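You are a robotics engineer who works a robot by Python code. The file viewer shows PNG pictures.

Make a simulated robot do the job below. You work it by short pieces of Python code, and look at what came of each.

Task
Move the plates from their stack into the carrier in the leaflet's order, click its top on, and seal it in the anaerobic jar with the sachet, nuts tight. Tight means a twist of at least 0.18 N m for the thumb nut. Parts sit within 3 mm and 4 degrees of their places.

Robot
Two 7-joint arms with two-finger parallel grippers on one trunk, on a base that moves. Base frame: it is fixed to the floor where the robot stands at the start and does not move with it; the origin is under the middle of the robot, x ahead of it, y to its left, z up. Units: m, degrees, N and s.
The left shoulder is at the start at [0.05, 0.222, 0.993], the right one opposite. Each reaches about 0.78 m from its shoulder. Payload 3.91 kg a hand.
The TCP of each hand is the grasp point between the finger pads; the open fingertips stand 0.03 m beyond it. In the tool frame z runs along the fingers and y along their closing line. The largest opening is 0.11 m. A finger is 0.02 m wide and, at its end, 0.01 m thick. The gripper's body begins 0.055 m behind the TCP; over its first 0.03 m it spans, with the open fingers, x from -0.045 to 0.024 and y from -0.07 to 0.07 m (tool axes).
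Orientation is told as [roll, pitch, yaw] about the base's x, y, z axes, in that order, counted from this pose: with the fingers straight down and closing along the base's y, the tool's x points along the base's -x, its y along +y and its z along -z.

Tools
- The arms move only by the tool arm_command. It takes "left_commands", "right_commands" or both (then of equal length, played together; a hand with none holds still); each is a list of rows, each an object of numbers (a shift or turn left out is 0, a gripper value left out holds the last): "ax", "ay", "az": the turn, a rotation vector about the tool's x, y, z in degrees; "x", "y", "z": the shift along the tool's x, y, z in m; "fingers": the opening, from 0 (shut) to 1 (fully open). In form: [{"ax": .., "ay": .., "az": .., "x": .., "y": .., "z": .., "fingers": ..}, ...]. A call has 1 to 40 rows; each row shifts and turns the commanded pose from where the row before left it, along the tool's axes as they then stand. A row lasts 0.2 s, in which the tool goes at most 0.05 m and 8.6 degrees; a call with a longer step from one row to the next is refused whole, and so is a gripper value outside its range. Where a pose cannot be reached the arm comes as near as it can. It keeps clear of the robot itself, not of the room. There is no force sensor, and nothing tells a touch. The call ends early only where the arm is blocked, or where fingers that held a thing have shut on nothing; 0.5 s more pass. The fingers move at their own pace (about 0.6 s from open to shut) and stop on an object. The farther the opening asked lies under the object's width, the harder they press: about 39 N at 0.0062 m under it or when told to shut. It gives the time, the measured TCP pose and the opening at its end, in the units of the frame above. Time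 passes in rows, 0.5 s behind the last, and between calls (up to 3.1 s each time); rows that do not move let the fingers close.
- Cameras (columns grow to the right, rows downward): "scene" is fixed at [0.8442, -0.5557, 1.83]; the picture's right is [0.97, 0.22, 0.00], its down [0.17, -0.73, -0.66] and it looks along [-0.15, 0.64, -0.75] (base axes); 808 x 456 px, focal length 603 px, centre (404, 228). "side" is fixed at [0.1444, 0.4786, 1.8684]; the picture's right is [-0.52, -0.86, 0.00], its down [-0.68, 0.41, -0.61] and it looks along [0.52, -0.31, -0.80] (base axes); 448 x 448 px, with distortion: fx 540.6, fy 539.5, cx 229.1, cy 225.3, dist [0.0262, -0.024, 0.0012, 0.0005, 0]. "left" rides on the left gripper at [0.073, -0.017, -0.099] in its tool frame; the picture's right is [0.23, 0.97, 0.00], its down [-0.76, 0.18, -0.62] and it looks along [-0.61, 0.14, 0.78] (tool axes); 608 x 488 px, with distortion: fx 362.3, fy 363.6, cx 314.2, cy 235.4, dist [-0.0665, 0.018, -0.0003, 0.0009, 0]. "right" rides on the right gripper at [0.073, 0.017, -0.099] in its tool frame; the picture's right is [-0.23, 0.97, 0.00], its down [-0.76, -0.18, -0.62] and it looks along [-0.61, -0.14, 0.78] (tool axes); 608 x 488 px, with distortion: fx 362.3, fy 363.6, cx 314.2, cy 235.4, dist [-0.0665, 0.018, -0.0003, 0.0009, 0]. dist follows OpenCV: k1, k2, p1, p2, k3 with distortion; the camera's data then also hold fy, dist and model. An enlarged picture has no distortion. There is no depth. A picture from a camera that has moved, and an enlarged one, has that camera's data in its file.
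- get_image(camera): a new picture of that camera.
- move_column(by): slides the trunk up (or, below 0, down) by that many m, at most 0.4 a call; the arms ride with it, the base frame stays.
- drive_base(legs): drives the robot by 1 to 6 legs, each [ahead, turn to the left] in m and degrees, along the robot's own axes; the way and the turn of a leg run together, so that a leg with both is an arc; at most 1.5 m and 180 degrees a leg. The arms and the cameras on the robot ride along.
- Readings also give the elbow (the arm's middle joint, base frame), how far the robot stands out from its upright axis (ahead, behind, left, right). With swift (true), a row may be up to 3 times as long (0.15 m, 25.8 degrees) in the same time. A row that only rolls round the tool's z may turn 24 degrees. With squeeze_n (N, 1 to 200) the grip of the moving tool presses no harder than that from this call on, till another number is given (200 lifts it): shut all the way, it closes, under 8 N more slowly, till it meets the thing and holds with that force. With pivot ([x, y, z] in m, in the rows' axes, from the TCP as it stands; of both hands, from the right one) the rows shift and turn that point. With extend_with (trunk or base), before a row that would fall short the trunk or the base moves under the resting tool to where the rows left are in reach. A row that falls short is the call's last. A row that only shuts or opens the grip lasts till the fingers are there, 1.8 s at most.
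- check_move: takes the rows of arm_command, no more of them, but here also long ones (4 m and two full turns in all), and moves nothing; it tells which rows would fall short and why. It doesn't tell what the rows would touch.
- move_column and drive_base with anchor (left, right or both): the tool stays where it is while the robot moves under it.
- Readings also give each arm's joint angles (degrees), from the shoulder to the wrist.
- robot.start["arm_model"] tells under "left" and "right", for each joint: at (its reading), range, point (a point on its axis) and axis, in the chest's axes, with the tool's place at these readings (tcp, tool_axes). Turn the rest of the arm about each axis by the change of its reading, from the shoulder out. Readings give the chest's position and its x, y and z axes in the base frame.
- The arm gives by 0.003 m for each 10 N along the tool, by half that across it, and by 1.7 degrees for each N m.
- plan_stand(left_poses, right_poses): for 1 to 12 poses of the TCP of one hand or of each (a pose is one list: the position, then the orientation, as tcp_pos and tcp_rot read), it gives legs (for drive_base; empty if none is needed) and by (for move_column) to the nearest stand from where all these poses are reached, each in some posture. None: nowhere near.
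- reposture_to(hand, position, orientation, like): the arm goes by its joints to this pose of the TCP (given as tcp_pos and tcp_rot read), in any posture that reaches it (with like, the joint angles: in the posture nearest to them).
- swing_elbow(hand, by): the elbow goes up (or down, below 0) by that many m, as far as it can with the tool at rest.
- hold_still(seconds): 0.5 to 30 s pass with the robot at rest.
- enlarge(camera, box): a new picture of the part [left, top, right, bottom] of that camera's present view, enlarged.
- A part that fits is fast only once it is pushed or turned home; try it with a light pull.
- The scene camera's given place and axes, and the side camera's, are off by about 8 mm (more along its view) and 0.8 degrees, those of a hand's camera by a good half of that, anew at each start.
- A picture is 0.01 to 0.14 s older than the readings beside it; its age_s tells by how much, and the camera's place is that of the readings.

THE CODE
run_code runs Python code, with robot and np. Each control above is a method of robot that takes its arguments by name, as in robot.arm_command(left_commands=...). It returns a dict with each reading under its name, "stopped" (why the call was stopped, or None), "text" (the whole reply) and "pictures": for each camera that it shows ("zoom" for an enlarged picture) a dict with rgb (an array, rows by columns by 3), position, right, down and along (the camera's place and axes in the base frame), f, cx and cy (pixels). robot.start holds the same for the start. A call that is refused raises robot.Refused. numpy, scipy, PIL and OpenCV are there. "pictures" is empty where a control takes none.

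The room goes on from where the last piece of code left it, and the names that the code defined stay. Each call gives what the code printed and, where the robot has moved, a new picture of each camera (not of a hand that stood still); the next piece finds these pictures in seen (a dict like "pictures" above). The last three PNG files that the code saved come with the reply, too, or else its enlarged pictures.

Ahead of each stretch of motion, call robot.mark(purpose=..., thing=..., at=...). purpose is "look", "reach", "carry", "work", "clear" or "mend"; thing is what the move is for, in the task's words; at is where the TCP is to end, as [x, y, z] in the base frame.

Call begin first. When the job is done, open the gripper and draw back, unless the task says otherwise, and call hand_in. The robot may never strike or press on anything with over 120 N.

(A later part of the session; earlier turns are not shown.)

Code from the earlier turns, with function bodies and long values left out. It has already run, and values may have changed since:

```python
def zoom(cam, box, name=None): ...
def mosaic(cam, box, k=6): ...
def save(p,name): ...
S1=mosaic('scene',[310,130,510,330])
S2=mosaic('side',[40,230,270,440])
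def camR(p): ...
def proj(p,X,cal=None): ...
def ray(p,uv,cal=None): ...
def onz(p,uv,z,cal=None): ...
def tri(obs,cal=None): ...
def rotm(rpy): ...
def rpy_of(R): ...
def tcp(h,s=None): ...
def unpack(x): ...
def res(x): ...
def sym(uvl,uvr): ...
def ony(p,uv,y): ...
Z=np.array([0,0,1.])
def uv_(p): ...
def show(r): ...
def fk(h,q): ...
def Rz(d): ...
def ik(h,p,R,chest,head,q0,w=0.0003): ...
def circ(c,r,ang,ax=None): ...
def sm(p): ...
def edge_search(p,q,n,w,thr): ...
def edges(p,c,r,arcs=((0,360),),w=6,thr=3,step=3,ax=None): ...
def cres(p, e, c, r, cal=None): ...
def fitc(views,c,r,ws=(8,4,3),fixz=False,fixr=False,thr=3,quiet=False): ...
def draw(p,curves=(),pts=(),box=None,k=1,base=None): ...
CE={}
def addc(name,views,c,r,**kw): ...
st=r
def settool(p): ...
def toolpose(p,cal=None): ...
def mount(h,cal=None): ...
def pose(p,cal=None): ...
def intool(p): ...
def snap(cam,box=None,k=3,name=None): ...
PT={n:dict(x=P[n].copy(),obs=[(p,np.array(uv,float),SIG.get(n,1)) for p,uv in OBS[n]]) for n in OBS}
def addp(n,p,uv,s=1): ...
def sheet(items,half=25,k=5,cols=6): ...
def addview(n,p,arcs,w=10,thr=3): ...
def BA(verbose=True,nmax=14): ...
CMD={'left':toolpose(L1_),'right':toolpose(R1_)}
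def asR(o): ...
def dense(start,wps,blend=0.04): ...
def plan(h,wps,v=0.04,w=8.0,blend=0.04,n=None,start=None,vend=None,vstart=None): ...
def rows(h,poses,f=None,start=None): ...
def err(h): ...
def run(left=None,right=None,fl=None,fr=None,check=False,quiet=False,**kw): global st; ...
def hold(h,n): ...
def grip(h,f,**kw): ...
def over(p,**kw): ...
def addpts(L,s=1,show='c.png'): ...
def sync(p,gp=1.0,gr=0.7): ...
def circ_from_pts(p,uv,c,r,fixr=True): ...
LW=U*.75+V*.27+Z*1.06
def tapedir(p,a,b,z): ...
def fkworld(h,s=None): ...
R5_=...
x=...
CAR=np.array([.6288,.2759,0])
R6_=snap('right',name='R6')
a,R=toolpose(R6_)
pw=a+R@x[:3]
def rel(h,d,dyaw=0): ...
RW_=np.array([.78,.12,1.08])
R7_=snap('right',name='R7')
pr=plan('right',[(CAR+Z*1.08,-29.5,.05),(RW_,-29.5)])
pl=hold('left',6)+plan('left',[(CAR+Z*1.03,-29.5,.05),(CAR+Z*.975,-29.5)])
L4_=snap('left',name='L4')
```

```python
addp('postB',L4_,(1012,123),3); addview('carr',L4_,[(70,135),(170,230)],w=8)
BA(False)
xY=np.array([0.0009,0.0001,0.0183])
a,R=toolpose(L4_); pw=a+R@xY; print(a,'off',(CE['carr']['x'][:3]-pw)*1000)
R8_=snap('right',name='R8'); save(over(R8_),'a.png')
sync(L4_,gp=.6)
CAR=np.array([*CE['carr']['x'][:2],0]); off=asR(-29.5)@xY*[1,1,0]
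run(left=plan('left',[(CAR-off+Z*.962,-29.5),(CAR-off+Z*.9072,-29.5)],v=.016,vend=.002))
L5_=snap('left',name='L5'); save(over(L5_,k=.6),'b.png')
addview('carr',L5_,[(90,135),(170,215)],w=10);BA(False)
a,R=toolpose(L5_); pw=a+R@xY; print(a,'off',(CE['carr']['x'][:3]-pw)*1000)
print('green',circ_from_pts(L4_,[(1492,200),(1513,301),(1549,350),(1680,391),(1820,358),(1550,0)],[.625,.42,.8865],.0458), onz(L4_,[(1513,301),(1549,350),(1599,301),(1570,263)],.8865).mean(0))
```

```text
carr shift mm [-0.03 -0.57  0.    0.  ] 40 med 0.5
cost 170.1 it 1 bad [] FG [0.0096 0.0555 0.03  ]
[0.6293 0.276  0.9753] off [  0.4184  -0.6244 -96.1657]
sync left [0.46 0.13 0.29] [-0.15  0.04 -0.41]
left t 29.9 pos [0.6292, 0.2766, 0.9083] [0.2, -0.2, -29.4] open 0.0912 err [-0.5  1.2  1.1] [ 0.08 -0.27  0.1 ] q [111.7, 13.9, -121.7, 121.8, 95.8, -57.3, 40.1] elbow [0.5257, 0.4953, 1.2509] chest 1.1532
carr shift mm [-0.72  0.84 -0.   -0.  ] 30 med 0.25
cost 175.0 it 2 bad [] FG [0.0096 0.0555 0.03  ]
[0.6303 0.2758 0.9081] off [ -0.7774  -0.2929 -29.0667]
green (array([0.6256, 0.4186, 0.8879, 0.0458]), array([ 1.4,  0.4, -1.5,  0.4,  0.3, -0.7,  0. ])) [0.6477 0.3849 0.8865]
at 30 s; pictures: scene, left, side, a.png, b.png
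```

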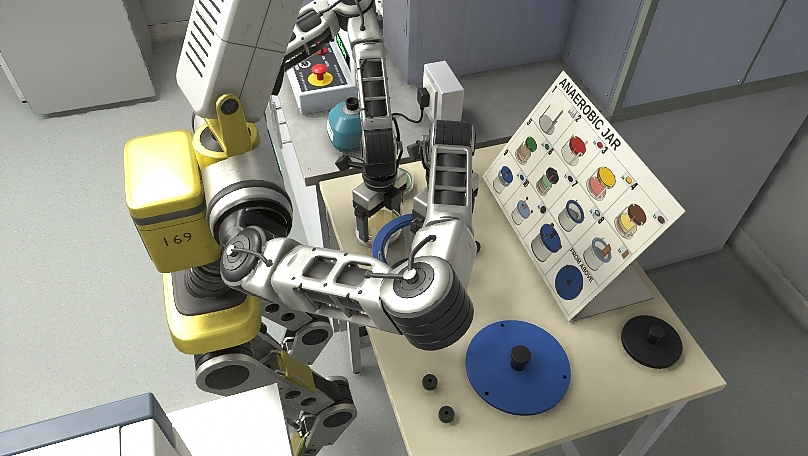

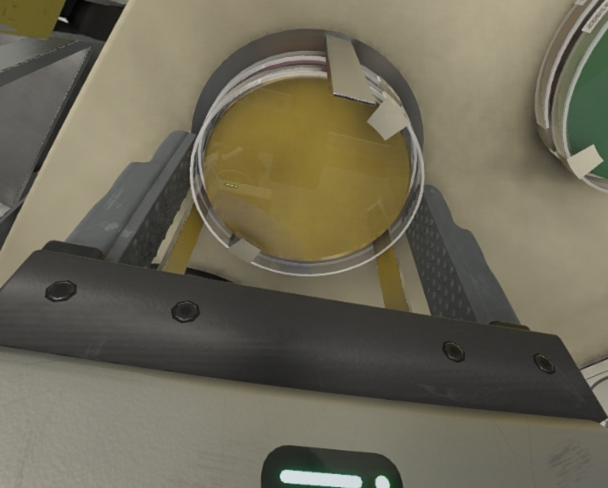

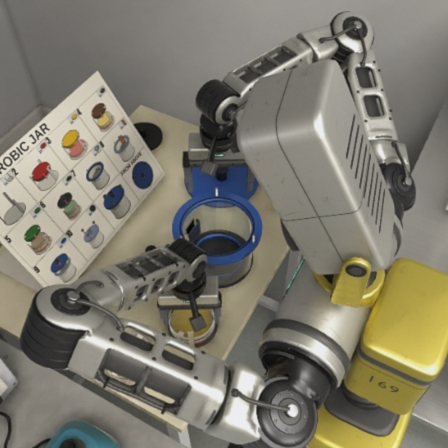

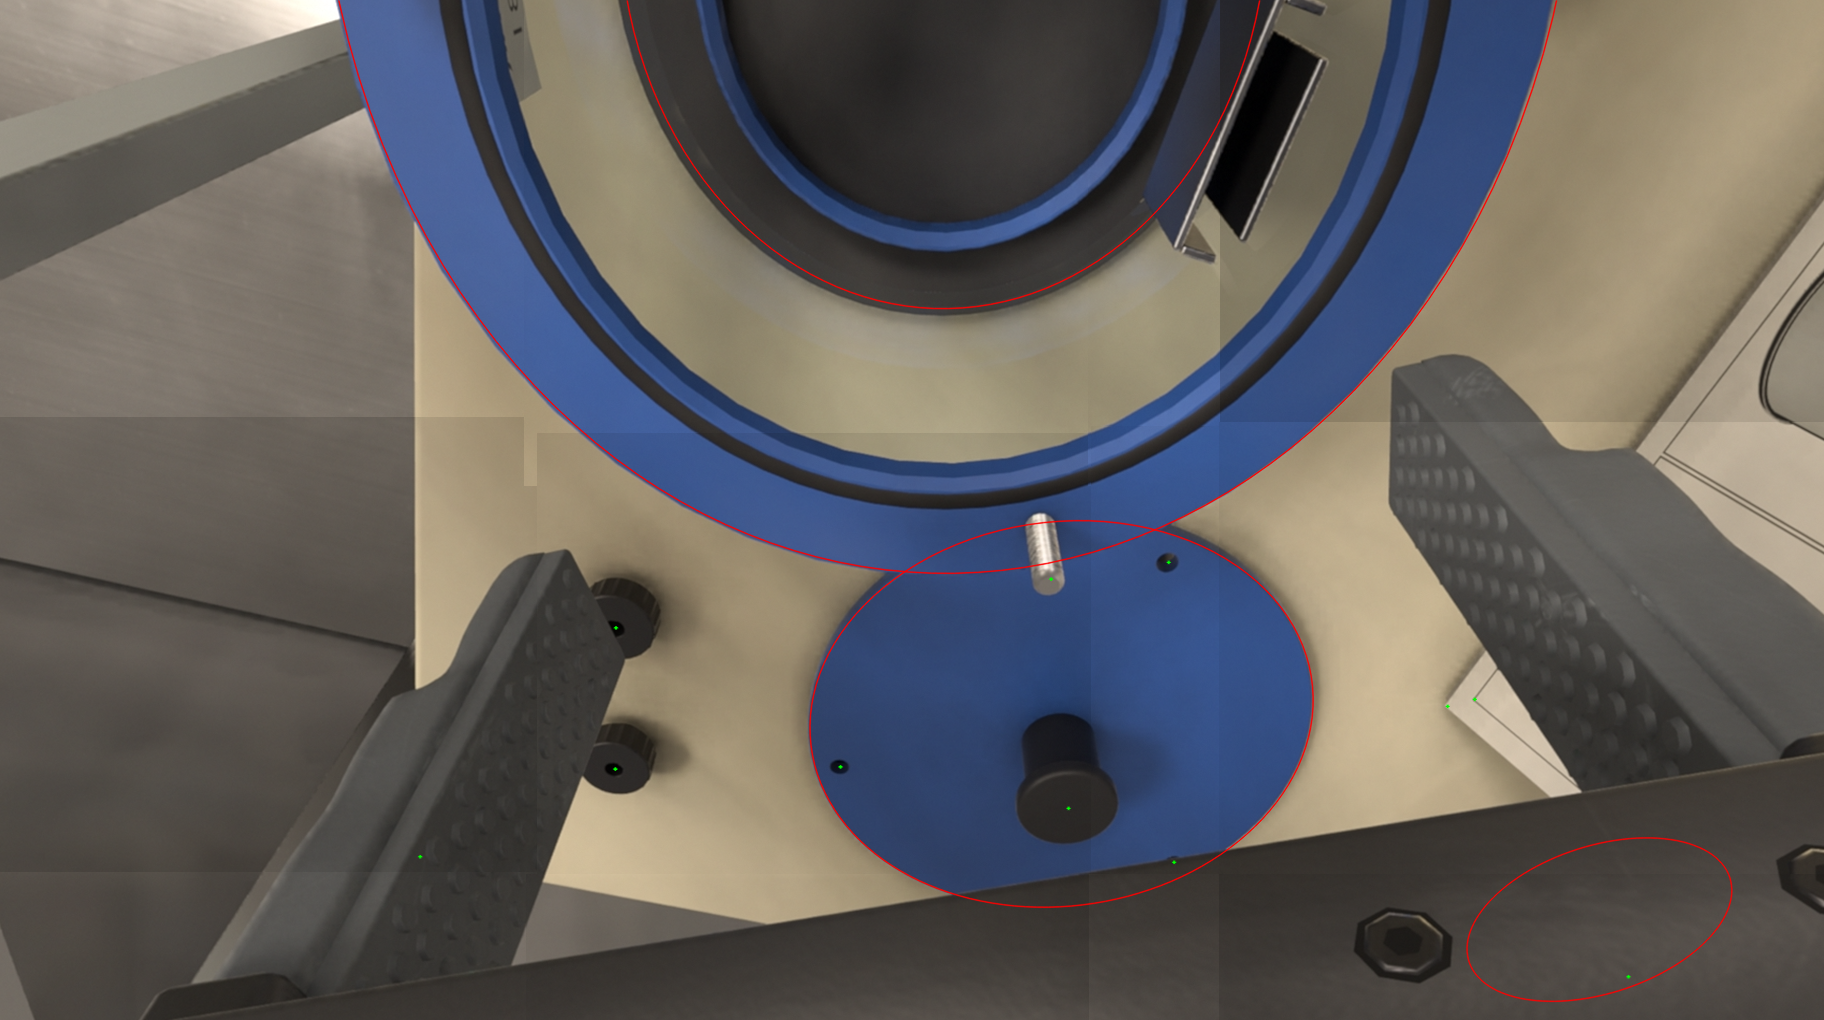

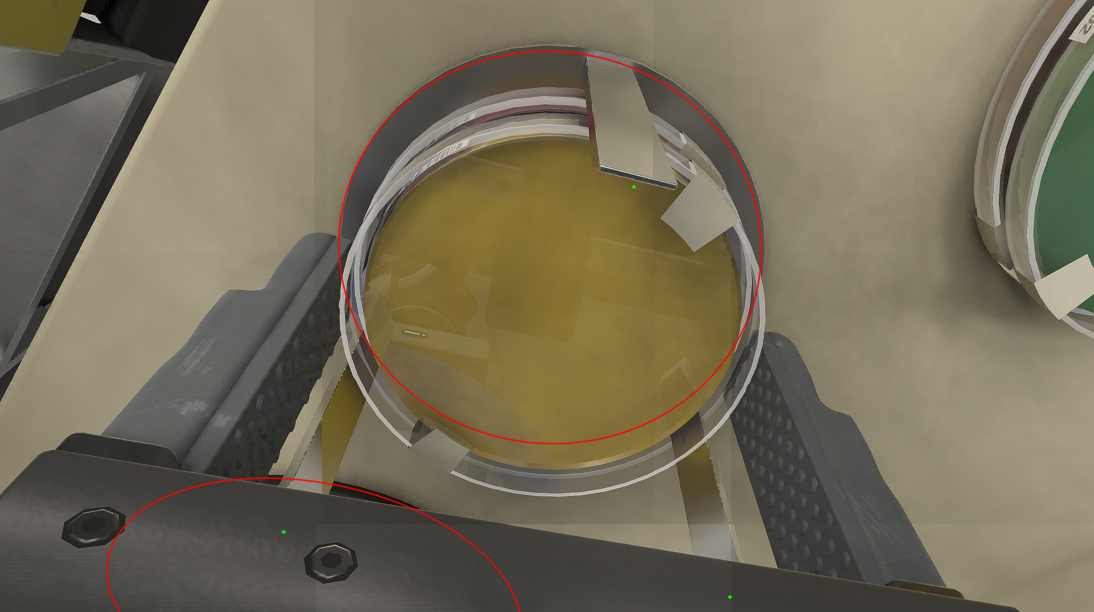

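```python
addpts([('nutB',R8_,(613.5,769.5)),('hole1',R8_,(839,766.5)),('hole3',R8_,(1167,562.5)),('frR',R8_,(1474,700)),('stud3',R8_,(1048,583),2),('lidknob',R8_,(1066.5,809),2)],show=None)
addview('flange',R8_,[(-130,-60),(-10,30)],w=6); addview('lid',R8_,[(-30,60),(-125,-75)],w=6)
robot.mark(purpose='clear',thing='yellow plate',at=[.629,.276,.985])
run(left=[rel('left',[-.0004,0,-.0006])]*3,fl={0:1.0})
robot.mark(purpose='reach',thing='green plate',at=[.6255,.419,.9065])
STK=np.array([.6255,.419,0])
run(left=plan('left',[(CAR+Z*.995,-29.5,.025),(STK+Z*.995,-27,.03),(STK+Z*.935,-27)],v=.03))
L6_=snap('left',name='L6'); save(over(L6_),'a.png')
```

```text
flange shift mm [ 0.01 -0.73  0.    0.  ] 38 med 0.27
lid shift mm [-0.56 -0.14 -0.   -0.  ] 35 med 0.02
left t 30.8 pos [0.6294, 0.2756, 0.9061] [0.2, -0.2, -29.4] open 0.1101 err [ 0.1  0.2 -0.5] [ 0.08 -0.27  0.1 ] q [111.5, 13.8, -121.9, 122.0, 95.3, -57.1, 40.5] elbow [0.5231, 0.4979, 1.2503] chest 1.1531
left t 33.6 pos [0.6247, 0.4198, 0.9369] [0.0, -0.3, -26.9] open 0.1101 err [-0.8  0.8  1.9] [-0.14 -0.27  0.1 ] q [115.5, 40.6, -125.3, 120.1, 98.5, -65.1, 13.9] elbow [0.4084, 0.576, 1.2412] chest 1.1529
at 34 s; pictures: scene, left, side, a.png
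```

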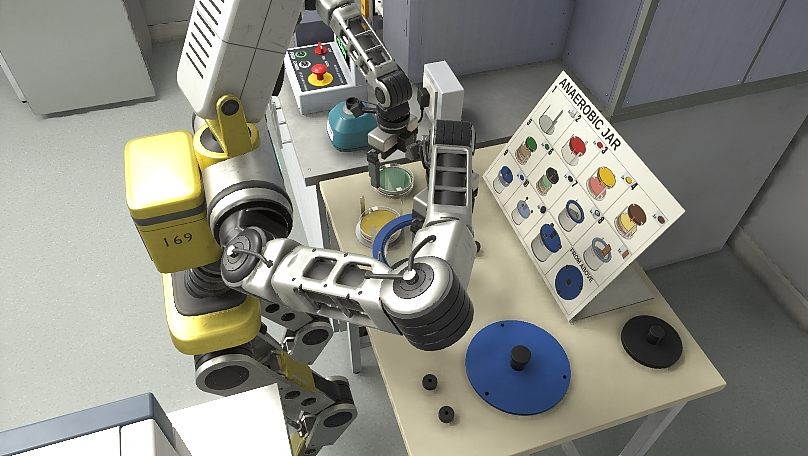

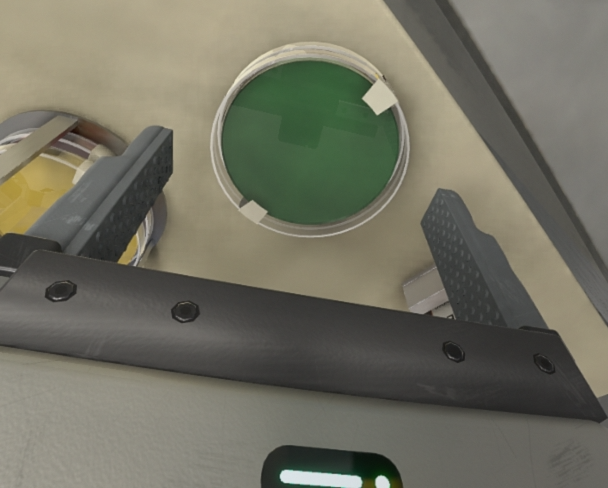

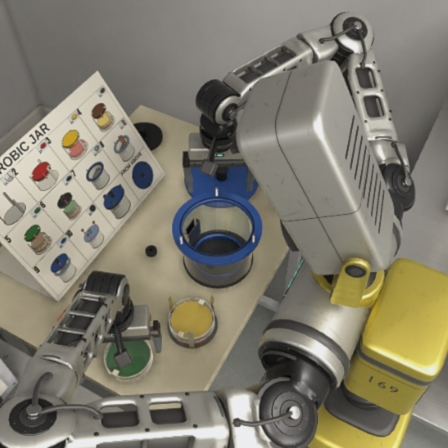

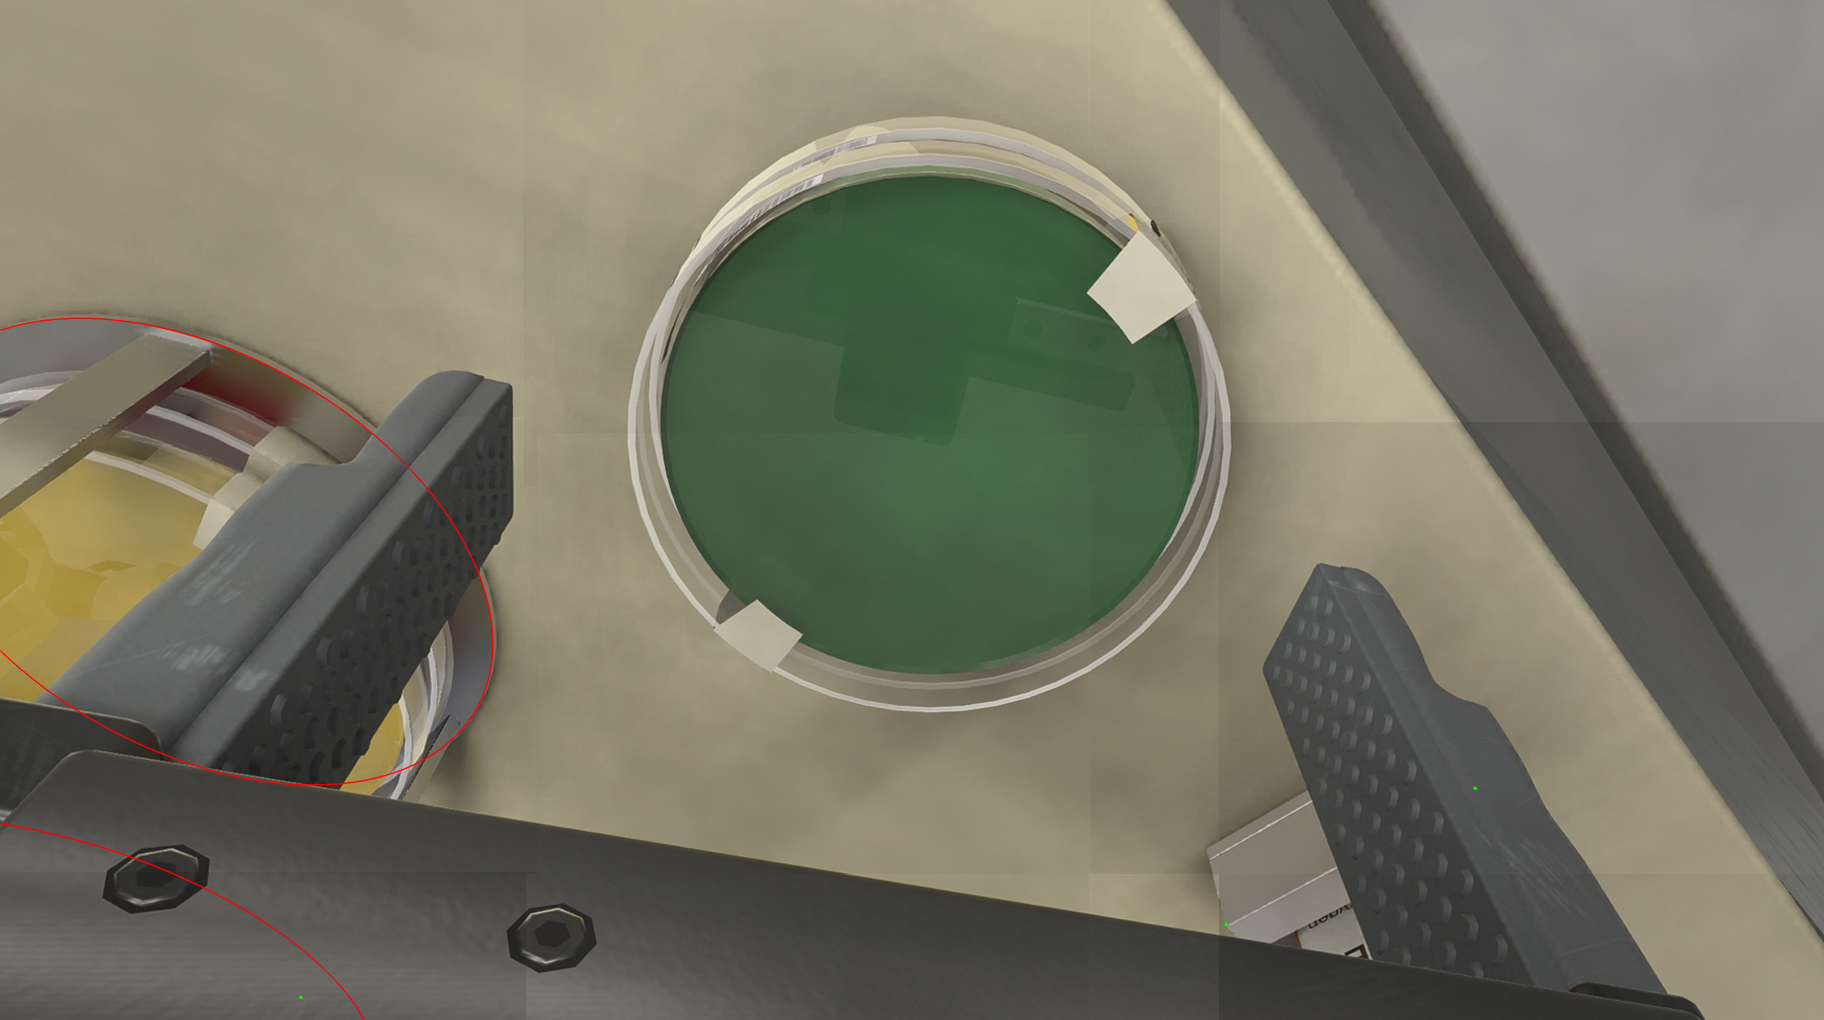

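```python
x,f=circ_from_pts(intool(L6_),[(627,435),(713,627),(773,672),(930,713),(1232,440),(1197,301),(1139,231),(1160,613)],[0,0,.05],.0458); print(x,f)
d=CMD['left'][1]@(x[:3]-[0,0,.0195]); print(d)
assert abs(d[0])<.004 and abs(d[1])<.004 and -.033<d[2]<-.026
run(left=plan('left',[rel('left',d*[.7,.7,1])],v=.016))
grip('left',0.7,squeeze_n=12)
L7_=snap('left',name='L7'); save(over(L7_),'a.png')
if 0.088<st['left_opening']<0.094:
    robot.mark(purpose='reach',thing='brown plate (the green plate is held aside)',at=[.6255,.4195,.8925])
    pl=plan('left',[(STK+Z*1.05,-27,.08),(LW,-25)],vstart=.003)
    pr=hold('right',4)+plan('right',[(STK+[.01,-.03,1.05],-34,.06),(STK+[-.001,-.001,.925],-36)])
    print(len(pl),len(pr),min(np.linalg.norm(pl[min(i,len(pl)-1)][0][:2]-pr[i][0][:2]) for i in range(len(pr))))
    run(left=pl,right=pr)
    R9_=snap('right',name='R9'); save(over(R9_),'b.png')
```

```text
[-0.0005  0.0011  0.0491  0.0458] [-1.   0.2  1.   0.9 -0.4  0.8  0.2 -1.6  0. ]
[ 0.0009  0.0007 -0.0296]
left t 34.7 pos [0.6259, 0.4193, 0.9042] [0.0, -0.4, -26.9] open 0.1101 err [-0.3 -0.2 -1.2] [-0.18 -0.36  0.1 ] q [108.9, 40.6, -124.2, 118.6, 92.7, -64.2, 15.4] elbow [0.4188, 0.5826, 1.2198] chest 1.1534
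left t 36.3 pos [0.6258, 0.4193, 0.904] [0.0, -0.4, -26.9] open 0.0912 err [-0.4 -0.2 -1.4] [-0.18 -0.36  0.1 ] q [108.9, 40.6, -124.2, 118.7, 92.7, -64.1, 15.4] elbow [0.4206, 0.5794, 1.2157] chest 1.1533
13 19 0.22648912959193906
left t 40.5 pos [0.5084, 0.6127, 1.0603] [0.1, -0.3, -25.1] open 0.0912 err [-1.  -0.4  0.3] [-0.04 -0.31 -0.1 ] q [132.8, 78.2, -119.3, 109.0, 102.1, -99.2, -26.3] elbow [0.224, 0.5885, 1.1979] chest 1.1529
right t 40.5 pos [0.624, 0.417, 0.9259] [-0.2, 0.1, -36.0] open 0.1083 err [-0.5 -1.   0.9] [-0.1  0.2  0. ] q [104.7, -19.2, -114.2, 71.2, -65.8, 68.3, -30.5] elbow [0.717, 0.1622, 1.2131] chest 1.1529
at 41 s; pictures: scene, right, left, side, a.png, b.png
```

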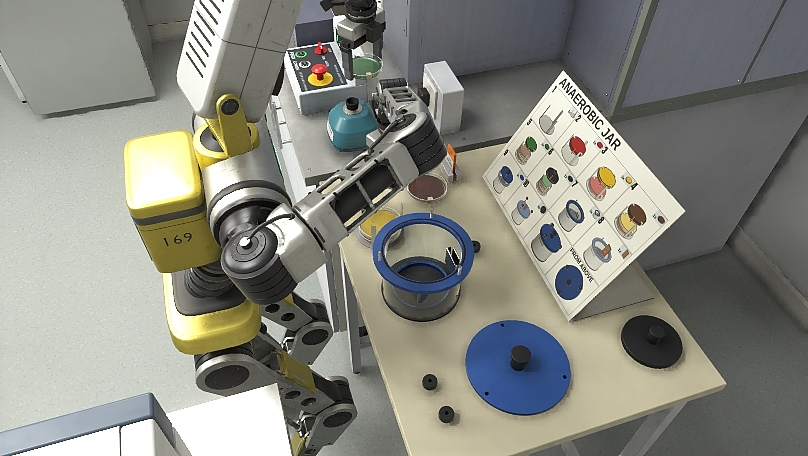

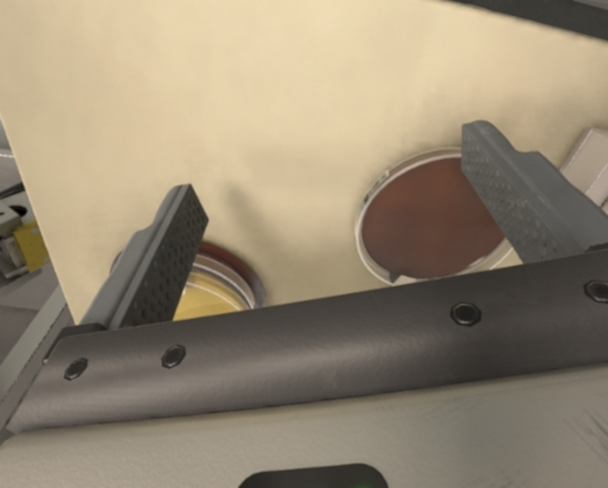

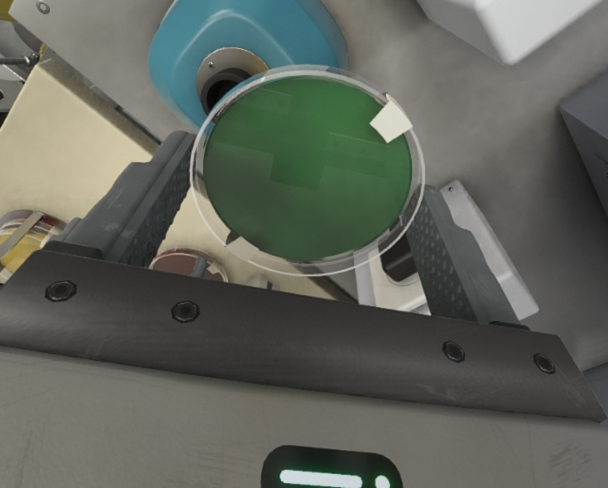

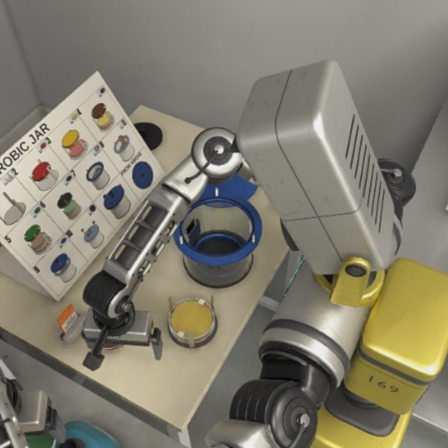

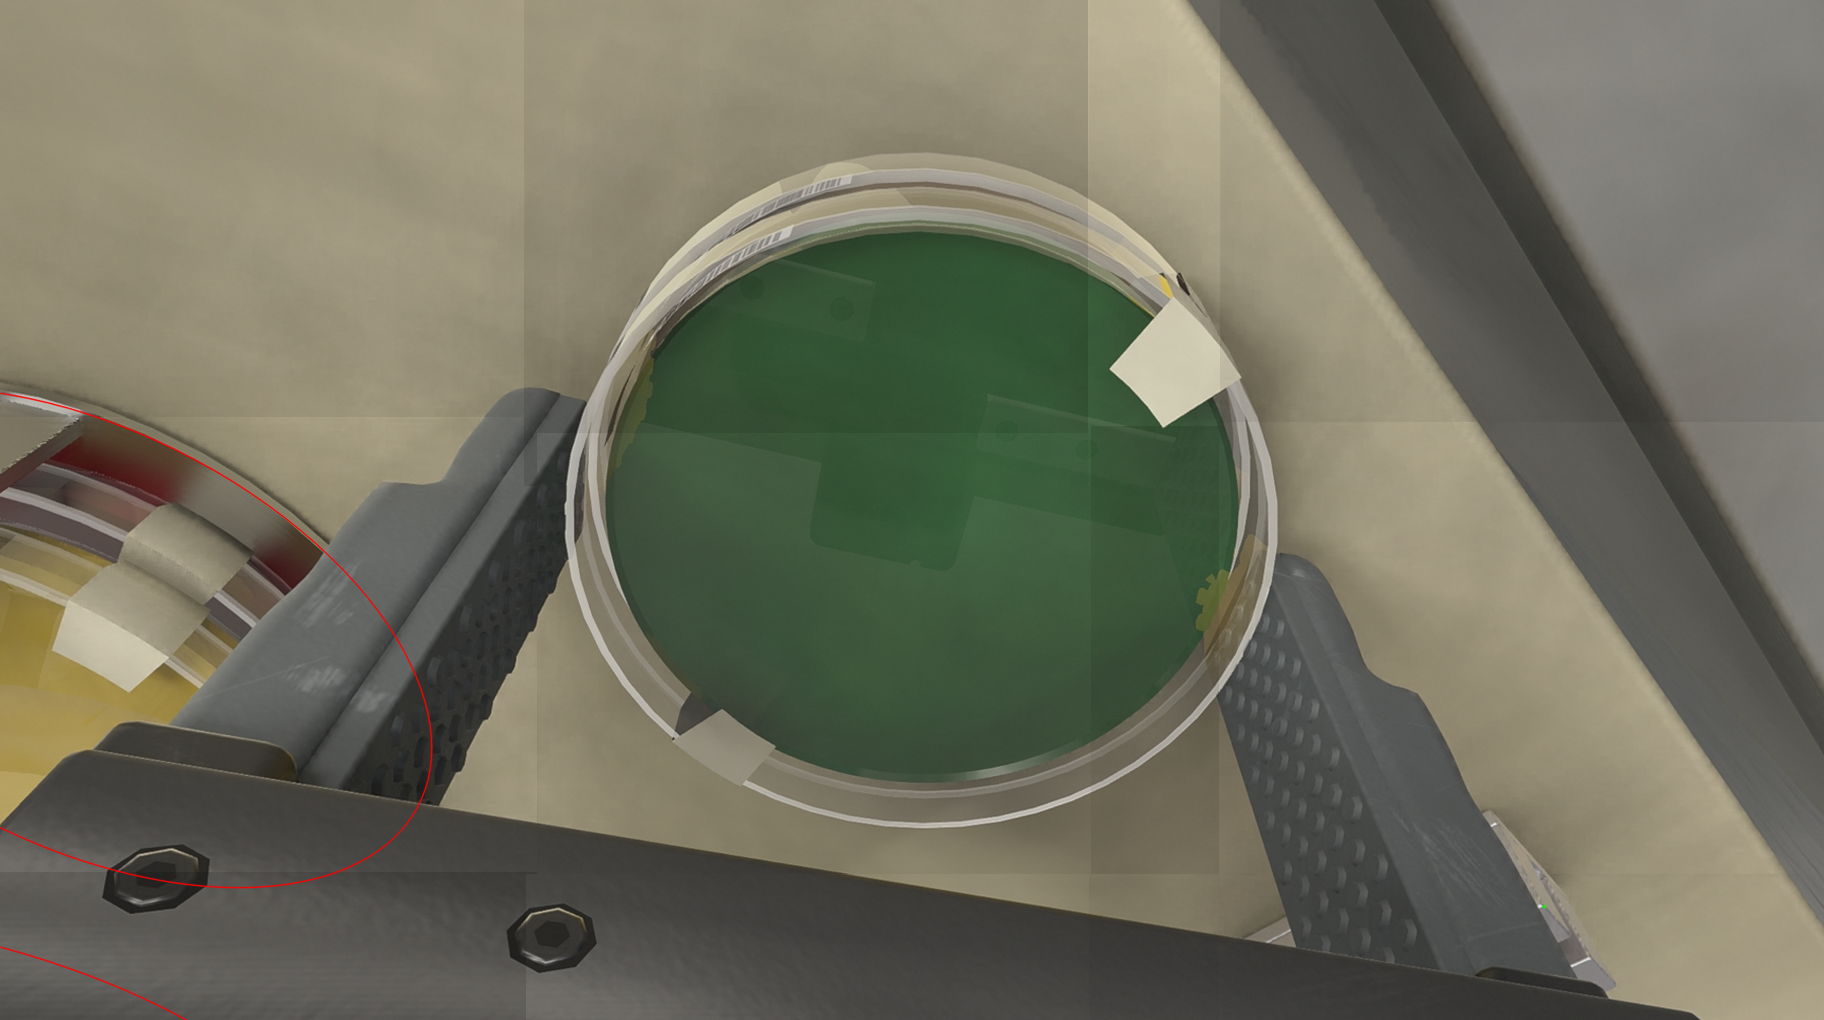

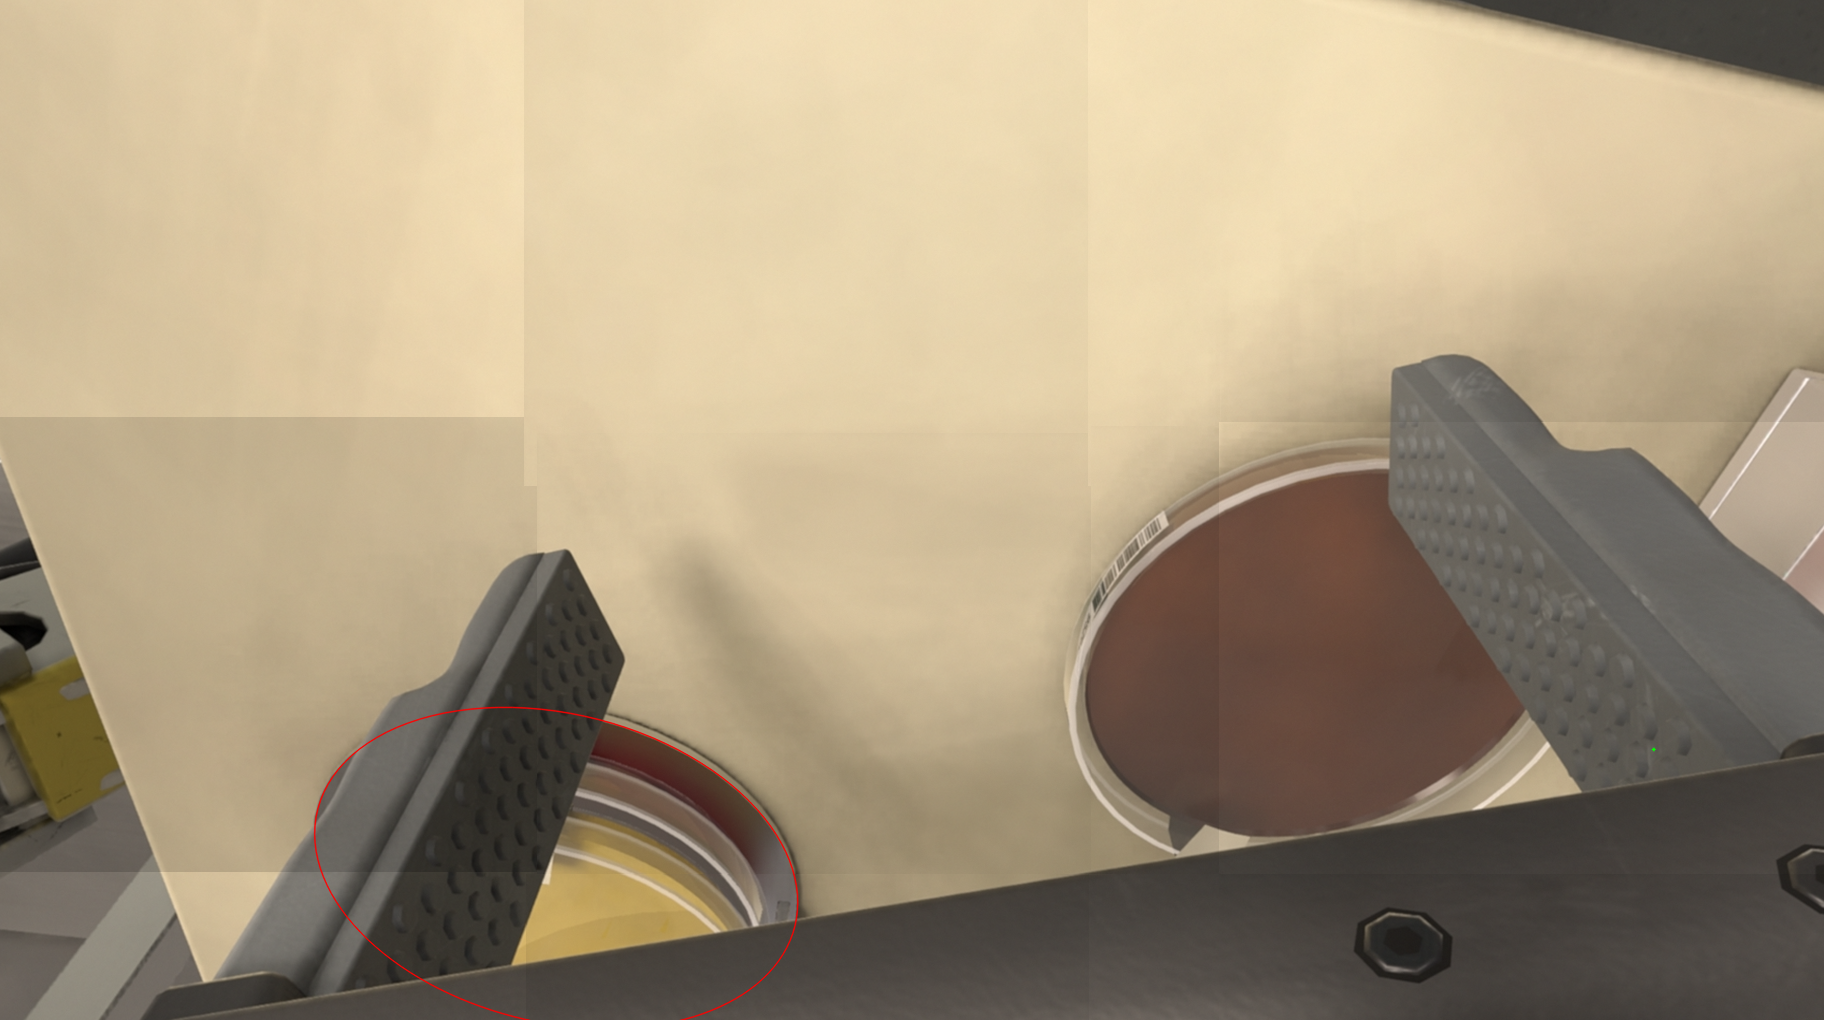

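```python
C2=snap('scene',[350,135,484,260],k=6); save(over(C2,k=1.5),'a.png')
C3=snap('side',[40,280,230,390],k=6); save(over(C3),'b.png')
x,f=circ_from_pts(R9_,[(1068,700),(1100,795),(1178,856),(1549,748),(1485,809),(1388,459),(1250,484),(1170,525)],[.70,.42,.8727],.0458); print(x,f)
L8_=snap('left',name='L8'); save(over(L8_),'c.png')
```

```text
[0.7023 0.4248 0.8732 0.0458] [ 0.6  3.5 -1.4  0.5 -2.6  4.  -0.9 -5.   0. ]
at 41 s; pictures: a.png, b.png, c.png
```

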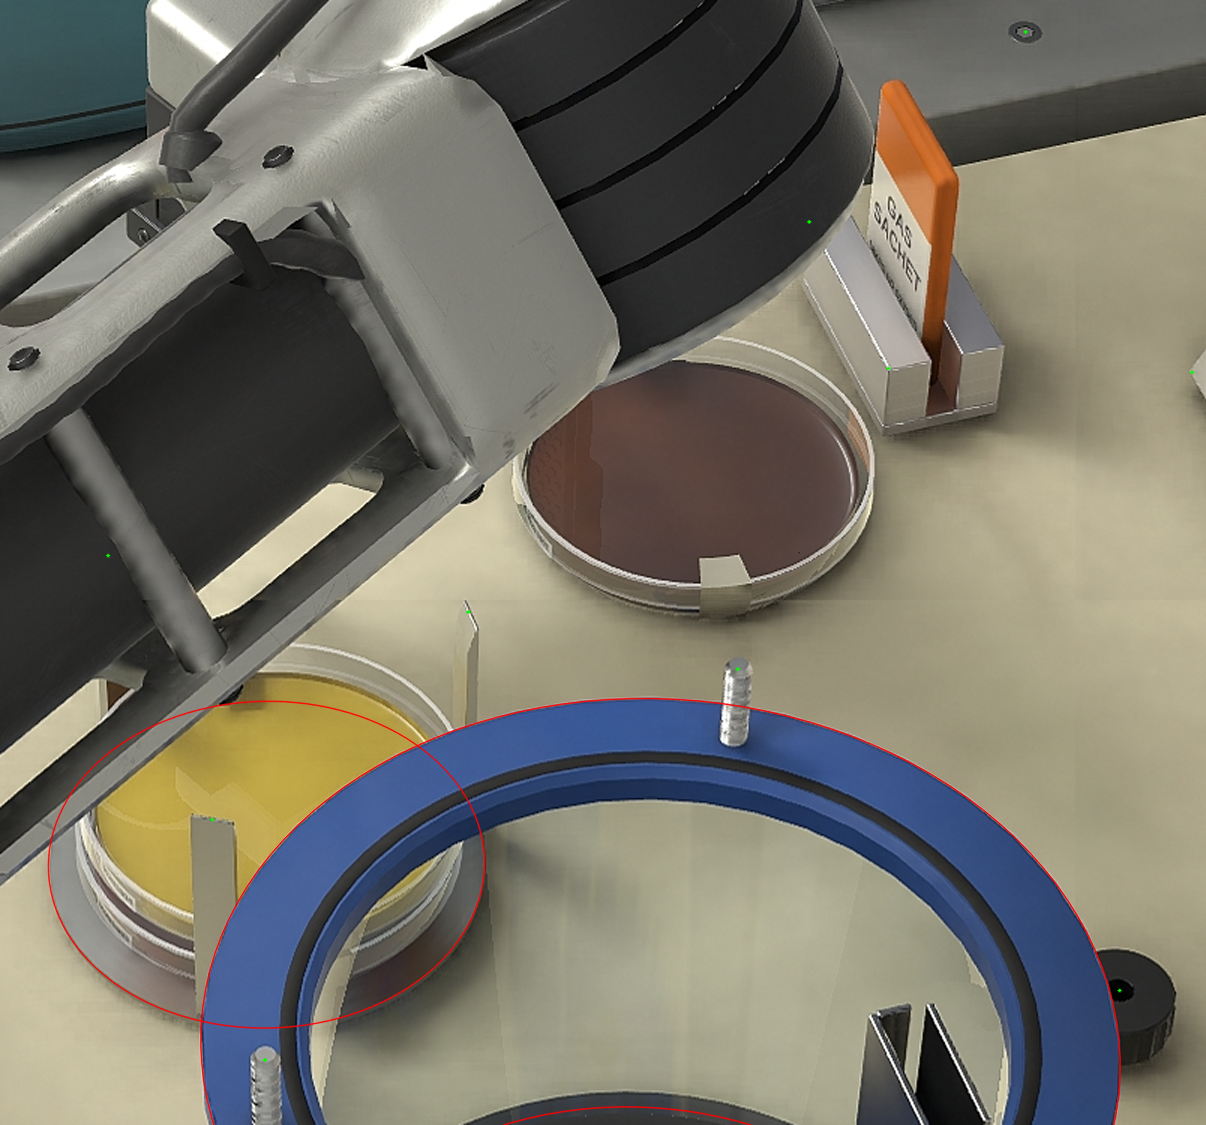

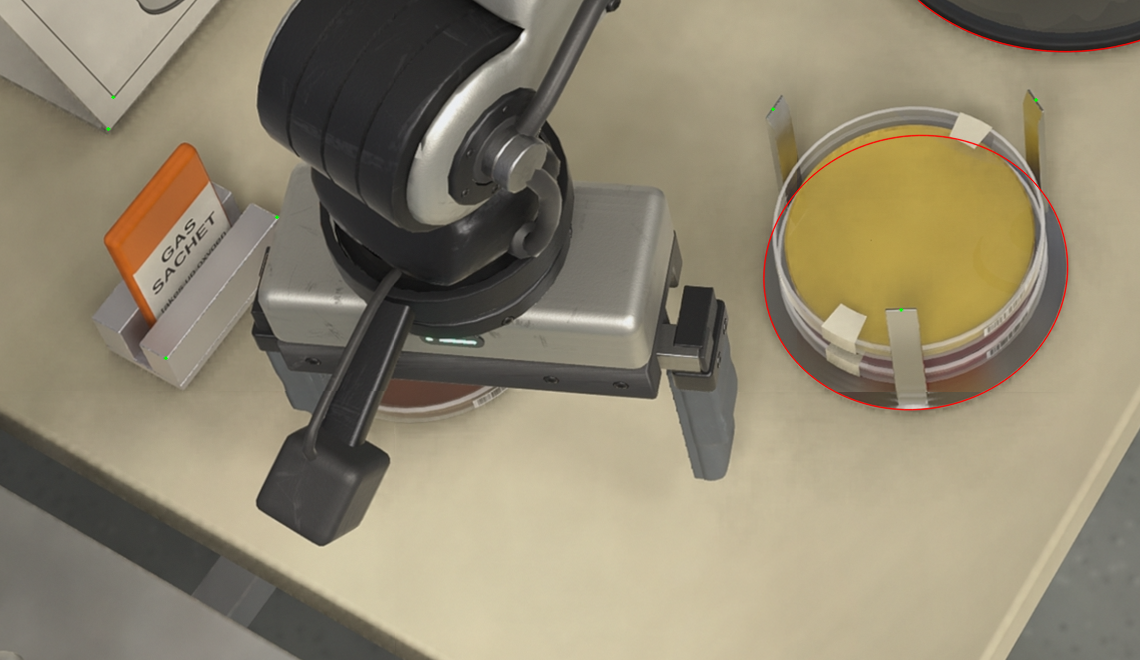

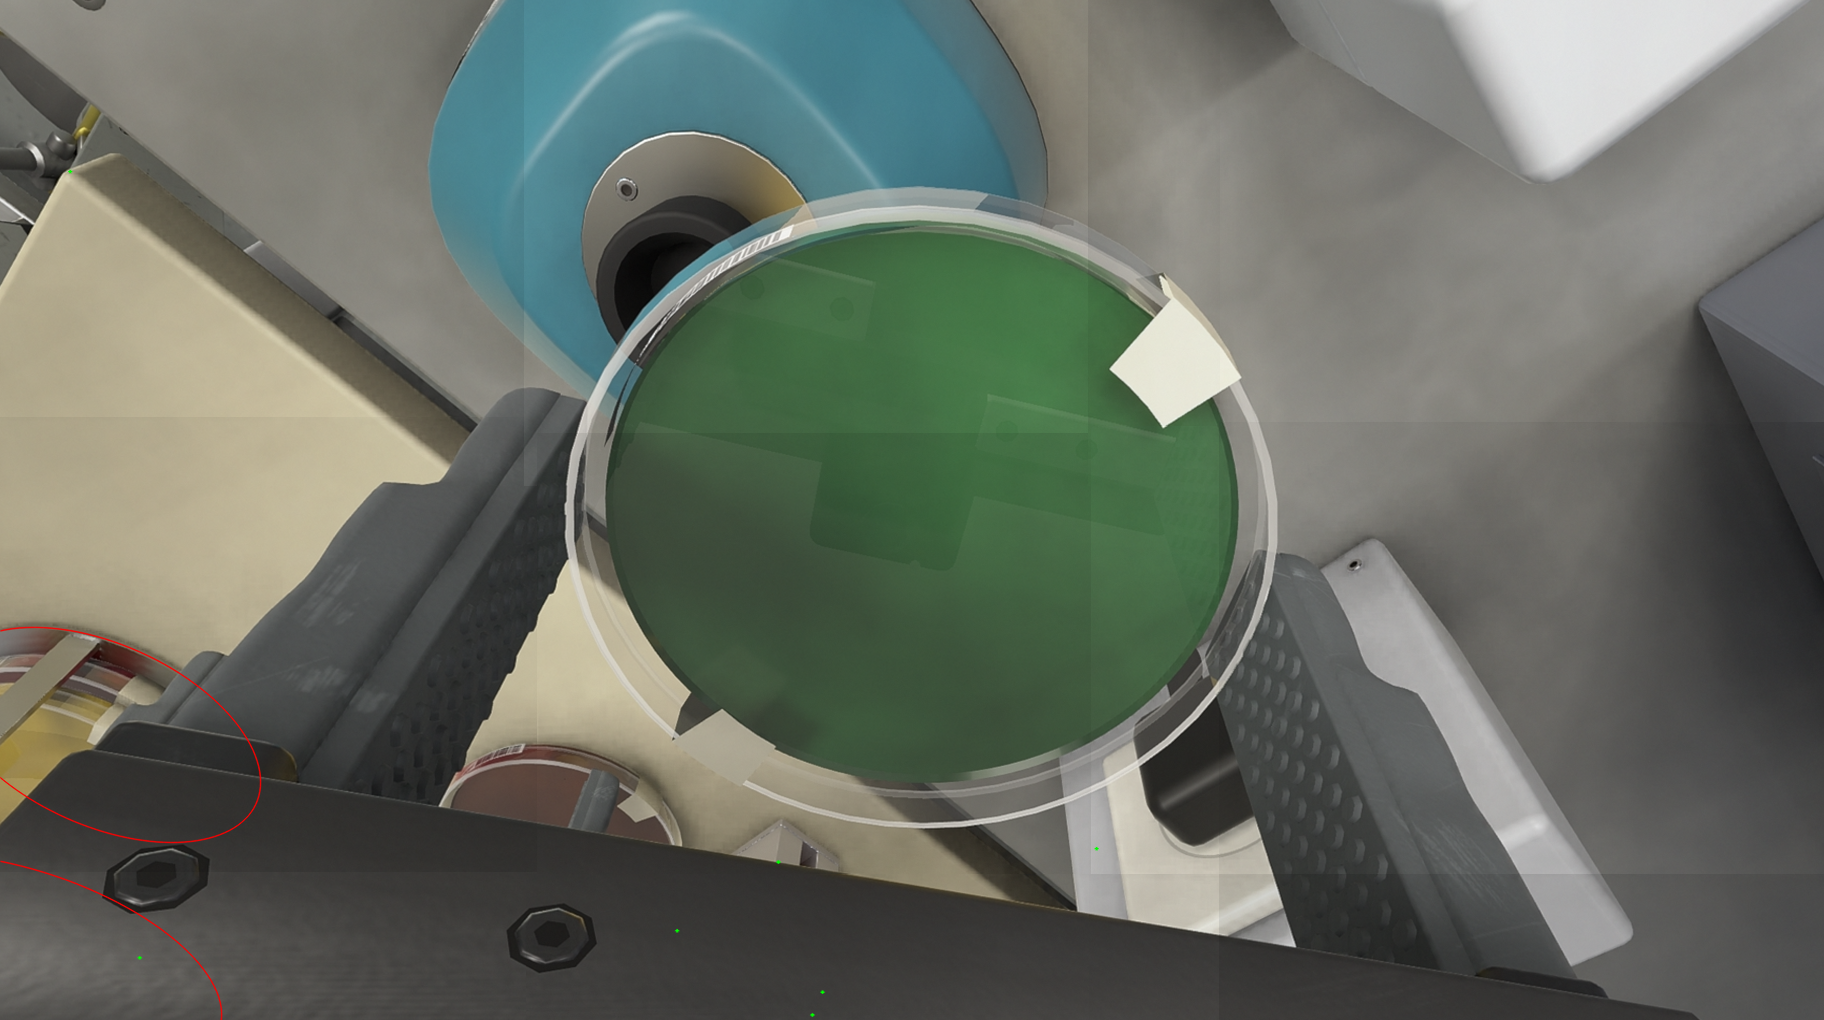

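```python
tp=onz(C2,np.array([(699,558),(740,555),(751,582),(699,586)])/1.5,.8727).mean(0); BR=np.array([.7023,.4248,0])
td=np.degrees(np.arctan2(tp[1]-BR[1],tp[0]-BR[0])); print(tp,td)
print('sachet top',tri([(S1,(835,88)),(S2,(112,535))])[0],tri([(S1,(872,148)),(S2,(186,449))])[0])
yb=-89.5+(td+59.5)
robot.mark(purpose='mend',thing='brown plate',at=[.7023,.4248,.8935])
pr=plan('right',[(BR+[-.03,0,.945],(yb*2-36)/3,.04),(BR+Z*.925,yb)],v=.03)
r=run(right=pr,check=True)
if 'every row' in r['text']:
    run(right=pr,fr={0:1.0})
    R10_=snap('right',name='R10'); save(over(R10_),'a.png')
```

```text
[0.719  0.385  0.8727] -67.299444409286
sachet top [0.7375 0.5058 0.9329] [0.7561 0.4745 0.9326]
11 rows: every row is in reach
right t 43.5 pos [0.7025, 0.425, 0.9254] [-0.1, 0.2, -97.5] open 0.1083 err [0.2 0.2 0.4] [ 0.21  0.07 -0.2 ] q [103.4, -16.0, -118.7, 61.6, -61.5, 69.1, 17.1] elbow [0.73, 0.152, 1.2097] chest 1.1526
at 43 s; pictures: scene, right, side, a.png
```

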